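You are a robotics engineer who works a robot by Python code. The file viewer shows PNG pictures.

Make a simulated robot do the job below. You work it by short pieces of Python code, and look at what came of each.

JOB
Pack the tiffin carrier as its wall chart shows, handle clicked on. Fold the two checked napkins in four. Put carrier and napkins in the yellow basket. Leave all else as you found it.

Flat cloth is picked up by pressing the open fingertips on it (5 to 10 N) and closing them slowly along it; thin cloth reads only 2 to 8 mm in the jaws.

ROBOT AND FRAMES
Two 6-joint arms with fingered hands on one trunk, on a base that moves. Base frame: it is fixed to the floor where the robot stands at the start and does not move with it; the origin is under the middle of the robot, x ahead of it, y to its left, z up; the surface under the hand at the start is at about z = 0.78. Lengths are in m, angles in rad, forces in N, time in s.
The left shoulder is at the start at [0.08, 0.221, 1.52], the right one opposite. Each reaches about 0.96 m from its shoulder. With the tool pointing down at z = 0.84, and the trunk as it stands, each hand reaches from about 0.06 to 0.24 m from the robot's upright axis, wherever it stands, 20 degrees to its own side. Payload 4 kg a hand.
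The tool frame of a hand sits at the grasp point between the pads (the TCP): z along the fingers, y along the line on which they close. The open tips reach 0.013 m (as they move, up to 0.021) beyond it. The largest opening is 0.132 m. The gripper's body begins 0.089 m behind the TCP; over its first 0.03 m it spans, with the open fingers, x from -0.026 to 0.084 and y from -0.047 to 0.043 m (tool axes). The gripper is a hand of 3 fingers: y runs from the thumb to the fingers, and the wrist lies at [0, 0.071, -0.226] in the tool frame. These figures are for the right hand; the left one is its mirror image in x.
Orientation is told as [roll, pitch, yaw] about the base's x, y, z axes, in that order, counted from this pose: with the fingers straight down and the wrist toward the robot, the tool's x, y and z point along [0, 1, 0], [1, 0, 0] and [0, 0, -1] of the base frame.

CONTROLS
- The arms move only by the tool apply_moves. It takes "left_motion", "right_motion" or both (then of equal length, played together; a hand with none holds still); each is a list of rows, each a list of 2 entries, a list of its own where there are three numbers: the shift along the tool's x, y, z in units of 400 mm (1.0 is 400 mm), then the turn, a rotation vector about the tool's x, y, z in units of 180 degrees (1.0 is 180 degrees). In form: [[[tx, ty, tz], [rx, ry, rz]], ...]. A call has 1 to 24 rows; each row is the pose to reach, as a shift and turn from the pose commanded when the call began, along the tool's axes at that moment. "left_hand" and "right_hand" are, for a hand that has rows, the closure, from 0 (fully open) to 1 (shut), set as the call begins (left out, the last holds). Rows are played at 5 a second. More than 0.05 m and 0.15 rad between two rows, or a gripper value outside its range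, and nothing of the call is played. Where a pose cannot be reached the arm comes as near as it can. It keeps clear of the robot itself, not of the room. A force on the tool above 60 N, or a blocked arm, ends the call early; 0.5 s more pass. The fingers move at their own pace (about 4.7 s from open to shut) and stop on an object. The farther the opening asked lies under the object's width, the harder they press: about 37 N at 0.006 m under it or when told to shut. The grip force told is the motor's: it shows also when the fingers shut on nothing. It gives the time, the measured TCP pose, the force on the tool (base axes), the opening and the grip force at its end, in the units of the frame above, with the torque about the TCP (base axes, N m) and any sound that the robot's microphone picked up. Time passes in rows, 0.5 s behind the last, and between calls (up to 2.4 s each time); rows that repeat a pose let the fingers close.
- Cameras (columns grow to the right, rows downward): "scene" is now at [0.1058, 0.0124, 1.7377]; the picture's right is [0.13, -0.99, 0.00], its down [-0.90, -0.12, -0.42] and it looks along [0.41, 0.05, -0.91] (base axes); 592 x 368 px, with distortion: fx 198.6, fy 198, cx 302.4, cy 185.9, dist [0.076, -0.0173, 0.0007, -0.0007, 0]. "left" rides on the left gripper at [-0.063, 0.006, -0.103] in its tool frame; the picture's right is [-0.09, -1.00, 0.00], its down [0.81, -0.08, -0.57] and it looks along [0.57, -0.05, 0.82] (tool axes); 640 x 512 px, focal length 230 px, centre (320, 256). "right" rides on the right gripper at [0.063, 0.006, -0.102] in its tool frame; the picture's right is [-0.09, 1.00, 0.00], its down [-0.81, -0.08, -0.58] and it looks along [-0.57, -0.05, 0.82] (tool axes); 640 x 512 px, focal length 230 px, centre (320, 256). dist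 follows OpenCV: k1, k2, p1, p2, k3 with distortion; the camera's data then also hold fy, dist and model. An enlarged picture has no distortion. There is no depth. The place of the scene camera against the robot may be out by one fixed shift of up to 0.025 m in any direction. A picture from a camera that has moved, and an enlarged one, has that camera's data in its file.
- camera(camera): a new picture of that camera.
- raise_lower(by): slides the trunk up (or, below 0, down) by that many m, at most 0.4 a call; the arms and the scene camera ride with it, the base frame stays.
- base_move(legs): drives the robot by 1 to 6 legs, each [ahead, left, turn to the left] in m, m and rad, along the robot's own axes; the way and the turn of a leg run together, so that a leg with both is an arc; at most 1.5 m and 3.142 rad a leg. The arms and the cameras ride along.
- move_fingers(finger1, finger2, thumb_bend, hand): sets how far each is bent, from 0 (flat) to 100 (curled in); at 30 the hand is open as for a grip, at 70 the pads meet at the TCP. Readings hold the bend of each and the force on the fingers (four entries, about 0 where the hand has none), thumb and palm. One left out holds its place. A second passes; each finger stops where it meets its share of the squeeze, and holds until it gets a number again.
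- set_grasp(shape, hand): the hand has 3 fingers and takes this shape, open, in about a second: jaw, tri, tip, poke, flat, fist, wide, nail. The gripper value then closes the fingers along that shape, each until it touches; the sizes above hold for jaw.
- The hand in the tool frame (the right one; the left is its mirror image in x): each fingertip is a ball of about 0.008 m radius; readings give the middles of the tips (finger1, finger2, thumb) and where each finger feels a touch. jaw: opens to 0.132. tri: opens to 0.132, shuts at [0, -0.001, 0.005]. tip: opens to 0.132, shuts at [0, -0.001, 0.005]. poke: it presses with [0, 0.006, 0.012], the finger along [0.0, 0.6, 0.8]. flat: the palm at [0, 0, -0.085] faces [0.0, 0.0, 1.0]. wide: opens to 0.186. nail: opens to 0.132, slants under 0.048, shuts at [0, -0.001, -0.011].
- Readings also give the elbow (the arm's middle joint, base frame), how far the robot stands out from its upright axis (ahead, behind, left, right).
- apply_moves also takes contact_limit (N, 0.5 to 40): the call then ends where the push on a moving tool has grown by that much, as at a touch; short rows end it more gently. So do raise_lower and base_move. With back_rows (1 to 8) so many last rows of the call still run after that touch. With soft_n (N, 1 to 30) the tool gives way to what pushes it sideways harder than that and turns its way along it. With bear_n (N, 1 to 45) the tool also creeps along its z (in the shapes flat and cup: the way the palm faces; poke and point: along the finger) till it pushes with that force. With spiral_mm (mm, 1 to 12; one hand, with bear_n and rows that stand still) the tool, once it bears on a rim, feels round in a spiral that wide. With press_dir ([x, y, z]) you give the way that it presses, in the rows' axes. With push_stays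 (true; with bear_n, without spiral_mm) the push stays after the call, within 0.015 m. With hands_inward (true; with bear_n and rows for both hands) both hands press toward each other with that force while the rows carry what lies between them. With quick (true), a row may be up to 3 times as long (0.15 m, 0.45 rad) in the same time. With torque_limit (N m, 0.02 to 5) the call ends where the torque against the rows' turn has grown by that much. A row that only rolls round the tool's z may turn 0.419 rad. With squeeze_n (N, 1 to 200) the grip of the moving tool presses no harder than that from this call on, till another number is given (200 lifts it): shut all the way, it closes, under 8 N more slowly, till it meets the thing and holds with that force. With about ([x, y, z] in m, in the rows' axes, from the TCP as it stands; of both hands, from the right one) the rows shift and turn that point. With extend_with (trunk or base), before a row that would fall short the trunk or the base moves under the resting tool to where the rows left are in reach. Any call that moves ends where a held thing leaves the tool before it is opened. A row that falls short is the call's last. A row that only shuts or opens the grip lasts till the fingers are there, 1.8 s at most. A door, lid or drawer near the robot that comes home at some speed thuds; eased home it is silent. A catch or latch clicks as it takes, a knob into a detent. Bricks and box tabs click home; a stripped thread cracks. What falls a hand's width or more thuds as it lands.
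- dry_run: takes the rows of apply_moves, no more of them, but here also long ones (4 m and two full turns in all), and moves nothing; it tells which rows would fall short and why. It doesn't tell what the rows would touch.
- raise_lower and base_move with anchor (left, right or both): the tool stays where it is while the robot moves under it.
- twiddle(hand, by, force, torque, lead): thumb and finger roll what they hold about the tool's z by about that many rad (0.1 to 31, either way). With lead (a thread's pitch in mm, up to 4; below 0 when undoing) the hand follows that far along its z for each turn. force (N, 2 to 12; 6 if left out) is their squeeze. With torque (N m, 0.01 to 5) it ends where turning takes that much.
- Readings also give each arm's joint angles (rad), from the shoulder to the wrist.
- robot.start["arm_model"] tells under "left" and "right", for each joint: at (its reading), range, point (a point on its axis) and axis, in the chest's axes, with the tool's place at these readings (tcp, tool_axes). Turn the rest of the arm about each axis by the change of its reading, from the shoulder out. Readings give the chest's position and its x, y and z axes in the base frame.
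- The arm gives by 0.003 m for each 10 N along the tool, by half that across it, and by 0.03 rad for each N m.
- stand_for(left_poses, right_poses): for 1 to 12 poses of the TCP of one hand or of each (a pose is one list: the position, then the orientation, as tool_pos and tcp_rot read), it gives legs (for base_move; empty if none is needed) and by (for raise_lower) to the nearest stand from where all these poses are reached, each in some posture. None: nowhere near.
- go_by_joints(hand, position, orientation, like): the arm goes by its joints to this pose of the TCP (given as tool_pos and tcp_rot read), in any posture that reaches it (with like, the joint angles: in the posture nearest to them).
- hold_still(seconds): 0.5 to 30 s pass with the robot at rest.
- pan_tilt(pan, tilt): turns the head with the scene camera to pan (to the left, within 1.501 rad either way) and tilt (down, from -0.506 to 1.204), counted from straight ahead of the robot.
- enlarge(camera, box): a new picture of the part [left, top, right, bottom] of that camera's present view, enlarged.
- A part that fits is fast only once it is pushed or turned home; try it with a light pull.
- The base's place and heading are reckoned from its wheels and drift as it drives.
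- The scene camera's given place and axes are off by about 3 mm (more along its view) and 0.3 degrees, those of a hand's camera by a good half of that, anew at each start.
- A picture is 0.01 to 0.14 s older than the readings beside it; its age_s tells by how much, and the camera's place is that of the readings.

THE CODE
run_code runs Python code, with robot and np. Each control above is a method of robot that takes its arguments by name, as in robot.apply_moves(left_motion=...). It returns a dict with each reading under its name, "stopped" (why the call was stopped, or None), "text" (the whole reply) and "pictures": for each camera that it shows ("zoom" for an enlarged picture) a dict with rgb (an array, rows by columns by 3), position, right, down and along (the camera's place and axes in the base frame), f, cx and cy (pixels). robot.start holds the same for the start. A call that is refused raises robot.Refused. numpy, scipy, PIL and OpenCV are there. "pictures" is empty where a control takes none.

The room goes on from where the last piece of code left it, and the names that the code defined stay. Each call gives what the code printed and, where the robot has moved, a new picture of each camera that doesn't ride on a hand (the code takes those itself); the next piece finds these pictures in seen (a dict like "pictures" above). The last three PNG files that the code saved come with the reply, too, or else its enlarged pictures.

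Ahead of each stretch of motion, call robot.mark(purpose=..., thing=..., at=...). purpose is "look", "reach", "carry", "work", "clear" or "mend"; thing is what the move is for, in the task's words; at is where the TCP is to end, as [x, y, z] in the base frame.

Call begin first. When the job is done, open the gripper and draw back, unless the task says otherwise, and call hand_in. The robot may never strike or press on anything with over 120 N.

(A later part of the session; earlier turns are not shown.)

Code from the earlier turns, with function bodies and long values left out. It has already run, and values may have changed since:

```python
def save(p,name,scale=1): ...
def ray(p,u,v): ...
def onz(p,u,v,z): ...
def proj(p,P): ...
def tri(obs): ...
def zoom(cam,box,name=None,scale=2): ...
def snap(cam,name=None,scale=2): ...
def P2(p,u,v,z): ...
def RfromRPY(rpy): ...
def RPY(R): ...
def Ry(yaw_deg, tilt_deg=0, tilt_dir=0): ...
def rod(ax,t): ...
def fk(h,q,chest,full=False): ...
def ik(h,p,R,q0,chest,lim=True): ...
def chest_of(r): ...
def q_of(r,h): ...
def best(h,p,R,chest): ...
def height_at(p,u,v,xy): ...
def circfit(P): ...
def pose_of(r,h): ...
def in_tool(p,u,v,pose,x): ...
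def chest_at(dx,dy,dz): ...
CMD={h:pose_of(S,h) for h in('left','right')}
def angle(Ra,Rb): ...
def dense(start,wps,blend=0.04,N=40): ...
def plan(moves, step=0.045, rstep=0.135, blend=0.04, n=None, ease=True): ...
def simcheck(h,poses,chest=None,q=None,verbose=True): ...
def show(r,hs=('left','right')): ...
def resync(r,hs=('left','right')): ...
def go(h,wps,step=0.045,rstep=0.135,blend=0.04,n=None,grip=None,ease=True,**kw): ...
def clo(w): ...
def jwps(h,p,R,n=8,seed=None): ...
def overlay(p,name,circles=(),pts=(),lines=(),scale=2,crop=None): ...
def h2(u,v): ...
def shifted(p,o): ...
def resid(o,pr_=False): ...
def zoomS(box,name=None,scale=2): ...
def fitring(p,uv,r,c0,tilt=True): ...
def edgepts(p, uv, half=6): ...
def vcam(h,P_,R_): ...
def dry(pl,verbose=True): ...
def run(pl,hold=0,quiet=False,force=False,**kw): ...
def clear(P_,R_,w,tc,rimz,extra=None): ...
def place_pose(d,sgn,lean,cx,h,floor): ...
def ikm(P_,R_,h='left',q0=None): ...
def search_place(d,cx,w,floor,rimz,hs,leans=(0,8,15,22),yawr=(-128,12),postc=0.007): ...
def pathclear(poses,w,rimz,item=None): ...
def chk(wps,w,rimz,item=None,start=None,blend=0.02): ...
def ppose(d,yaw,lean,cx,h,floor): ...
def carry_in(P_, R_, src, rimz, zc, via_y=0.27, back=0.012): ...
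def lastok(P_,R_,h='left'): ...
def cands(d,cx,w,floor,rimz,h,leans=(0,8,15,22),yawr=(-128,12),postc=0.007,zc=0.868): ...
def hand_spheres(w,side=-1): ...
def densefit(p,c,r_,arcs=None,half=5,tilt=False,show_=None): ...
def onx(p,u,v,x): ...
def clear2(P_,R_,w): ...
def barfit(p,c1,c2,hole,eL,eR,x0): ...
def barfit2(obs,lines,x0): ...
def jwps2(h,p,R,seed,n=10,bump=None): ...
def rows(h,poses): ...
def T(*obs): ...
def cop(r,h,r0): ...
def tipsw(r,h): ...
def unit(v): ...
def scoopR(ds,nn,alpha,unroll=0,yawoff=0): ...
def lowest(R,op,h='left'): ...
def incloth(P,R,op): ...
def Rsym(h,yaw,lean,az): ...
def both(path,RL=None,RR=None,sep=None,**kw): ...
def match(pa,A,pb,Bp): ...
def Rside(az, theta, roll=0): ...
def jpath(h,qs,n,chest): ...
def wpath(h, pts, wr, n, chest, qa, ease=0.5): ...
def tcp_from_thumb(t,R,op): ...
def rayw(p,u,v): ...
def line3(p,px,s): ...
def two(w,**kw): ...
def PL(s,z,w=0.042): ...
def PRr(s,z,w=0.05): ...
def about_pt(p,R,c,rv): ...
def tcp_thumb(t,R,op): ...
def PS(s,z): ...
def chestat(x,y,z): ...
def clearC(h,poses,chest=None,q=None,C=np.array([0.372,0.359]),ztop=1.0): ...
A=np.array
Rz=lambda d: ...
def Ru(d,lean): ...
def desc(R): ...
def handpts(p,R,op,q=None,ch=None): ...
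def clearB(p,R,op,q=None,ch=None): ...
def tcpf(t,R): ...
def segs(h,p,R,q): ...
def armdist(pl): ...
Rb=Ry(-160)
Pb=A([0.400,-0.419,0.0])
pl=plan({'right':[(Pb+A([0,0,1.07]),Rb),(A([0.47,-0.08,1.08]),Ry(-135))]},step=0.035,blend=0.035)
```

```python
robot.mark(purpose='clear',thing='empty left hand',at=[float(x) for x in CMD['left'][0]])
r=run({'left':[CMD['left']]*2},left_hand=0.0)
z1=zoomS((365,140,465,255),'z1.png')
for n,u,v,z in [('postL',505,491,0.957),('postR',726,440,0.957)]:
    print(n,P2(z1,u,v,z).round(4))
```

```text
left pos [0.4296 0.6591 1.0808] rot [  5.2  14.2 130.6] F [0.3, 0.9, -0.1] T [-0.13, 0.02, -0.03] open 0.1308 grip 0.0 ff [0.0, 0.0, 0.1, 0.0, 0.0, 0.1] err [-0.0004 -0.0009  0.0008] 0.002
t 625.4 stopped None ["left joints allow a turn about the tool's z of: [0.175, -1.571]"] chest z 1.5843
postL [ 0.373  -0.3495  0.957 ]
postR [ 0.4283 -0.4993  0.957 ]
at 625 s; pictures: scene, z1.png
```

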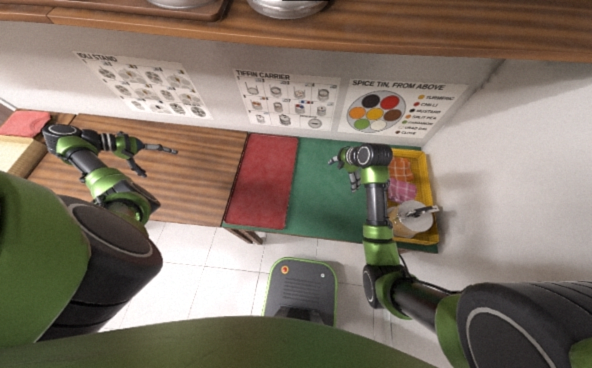

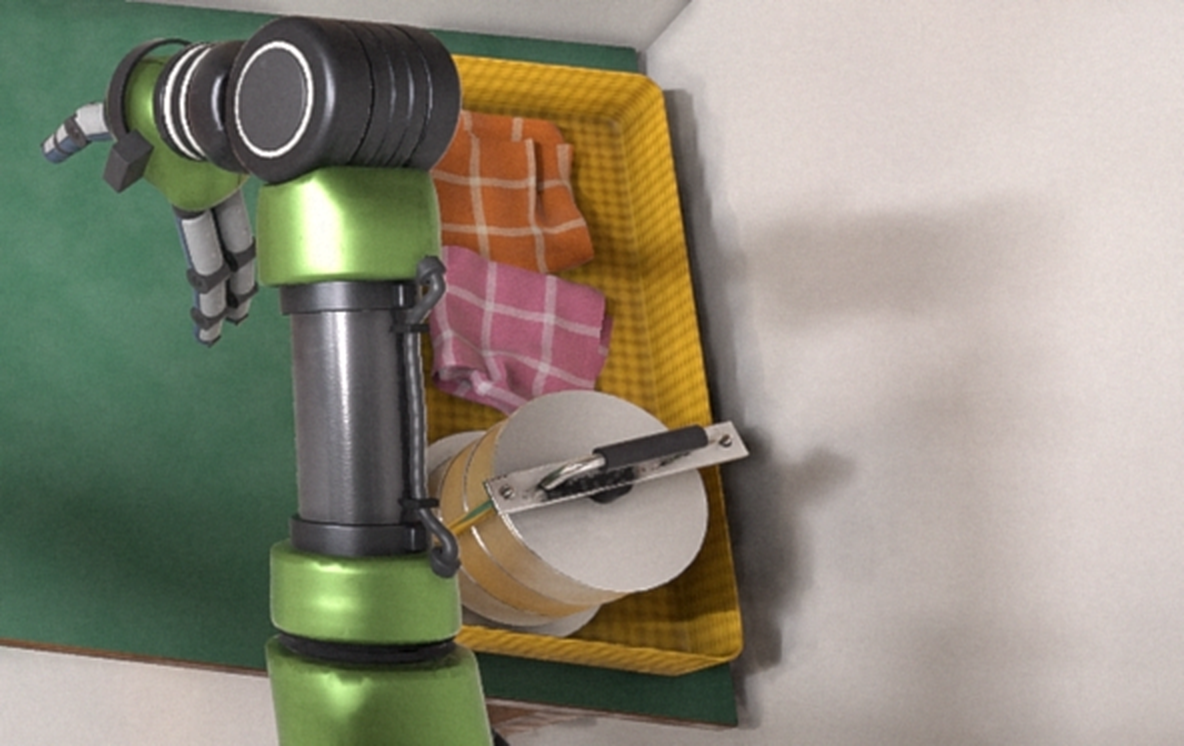

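Request:
hand_in()

```text
Handed in.
```

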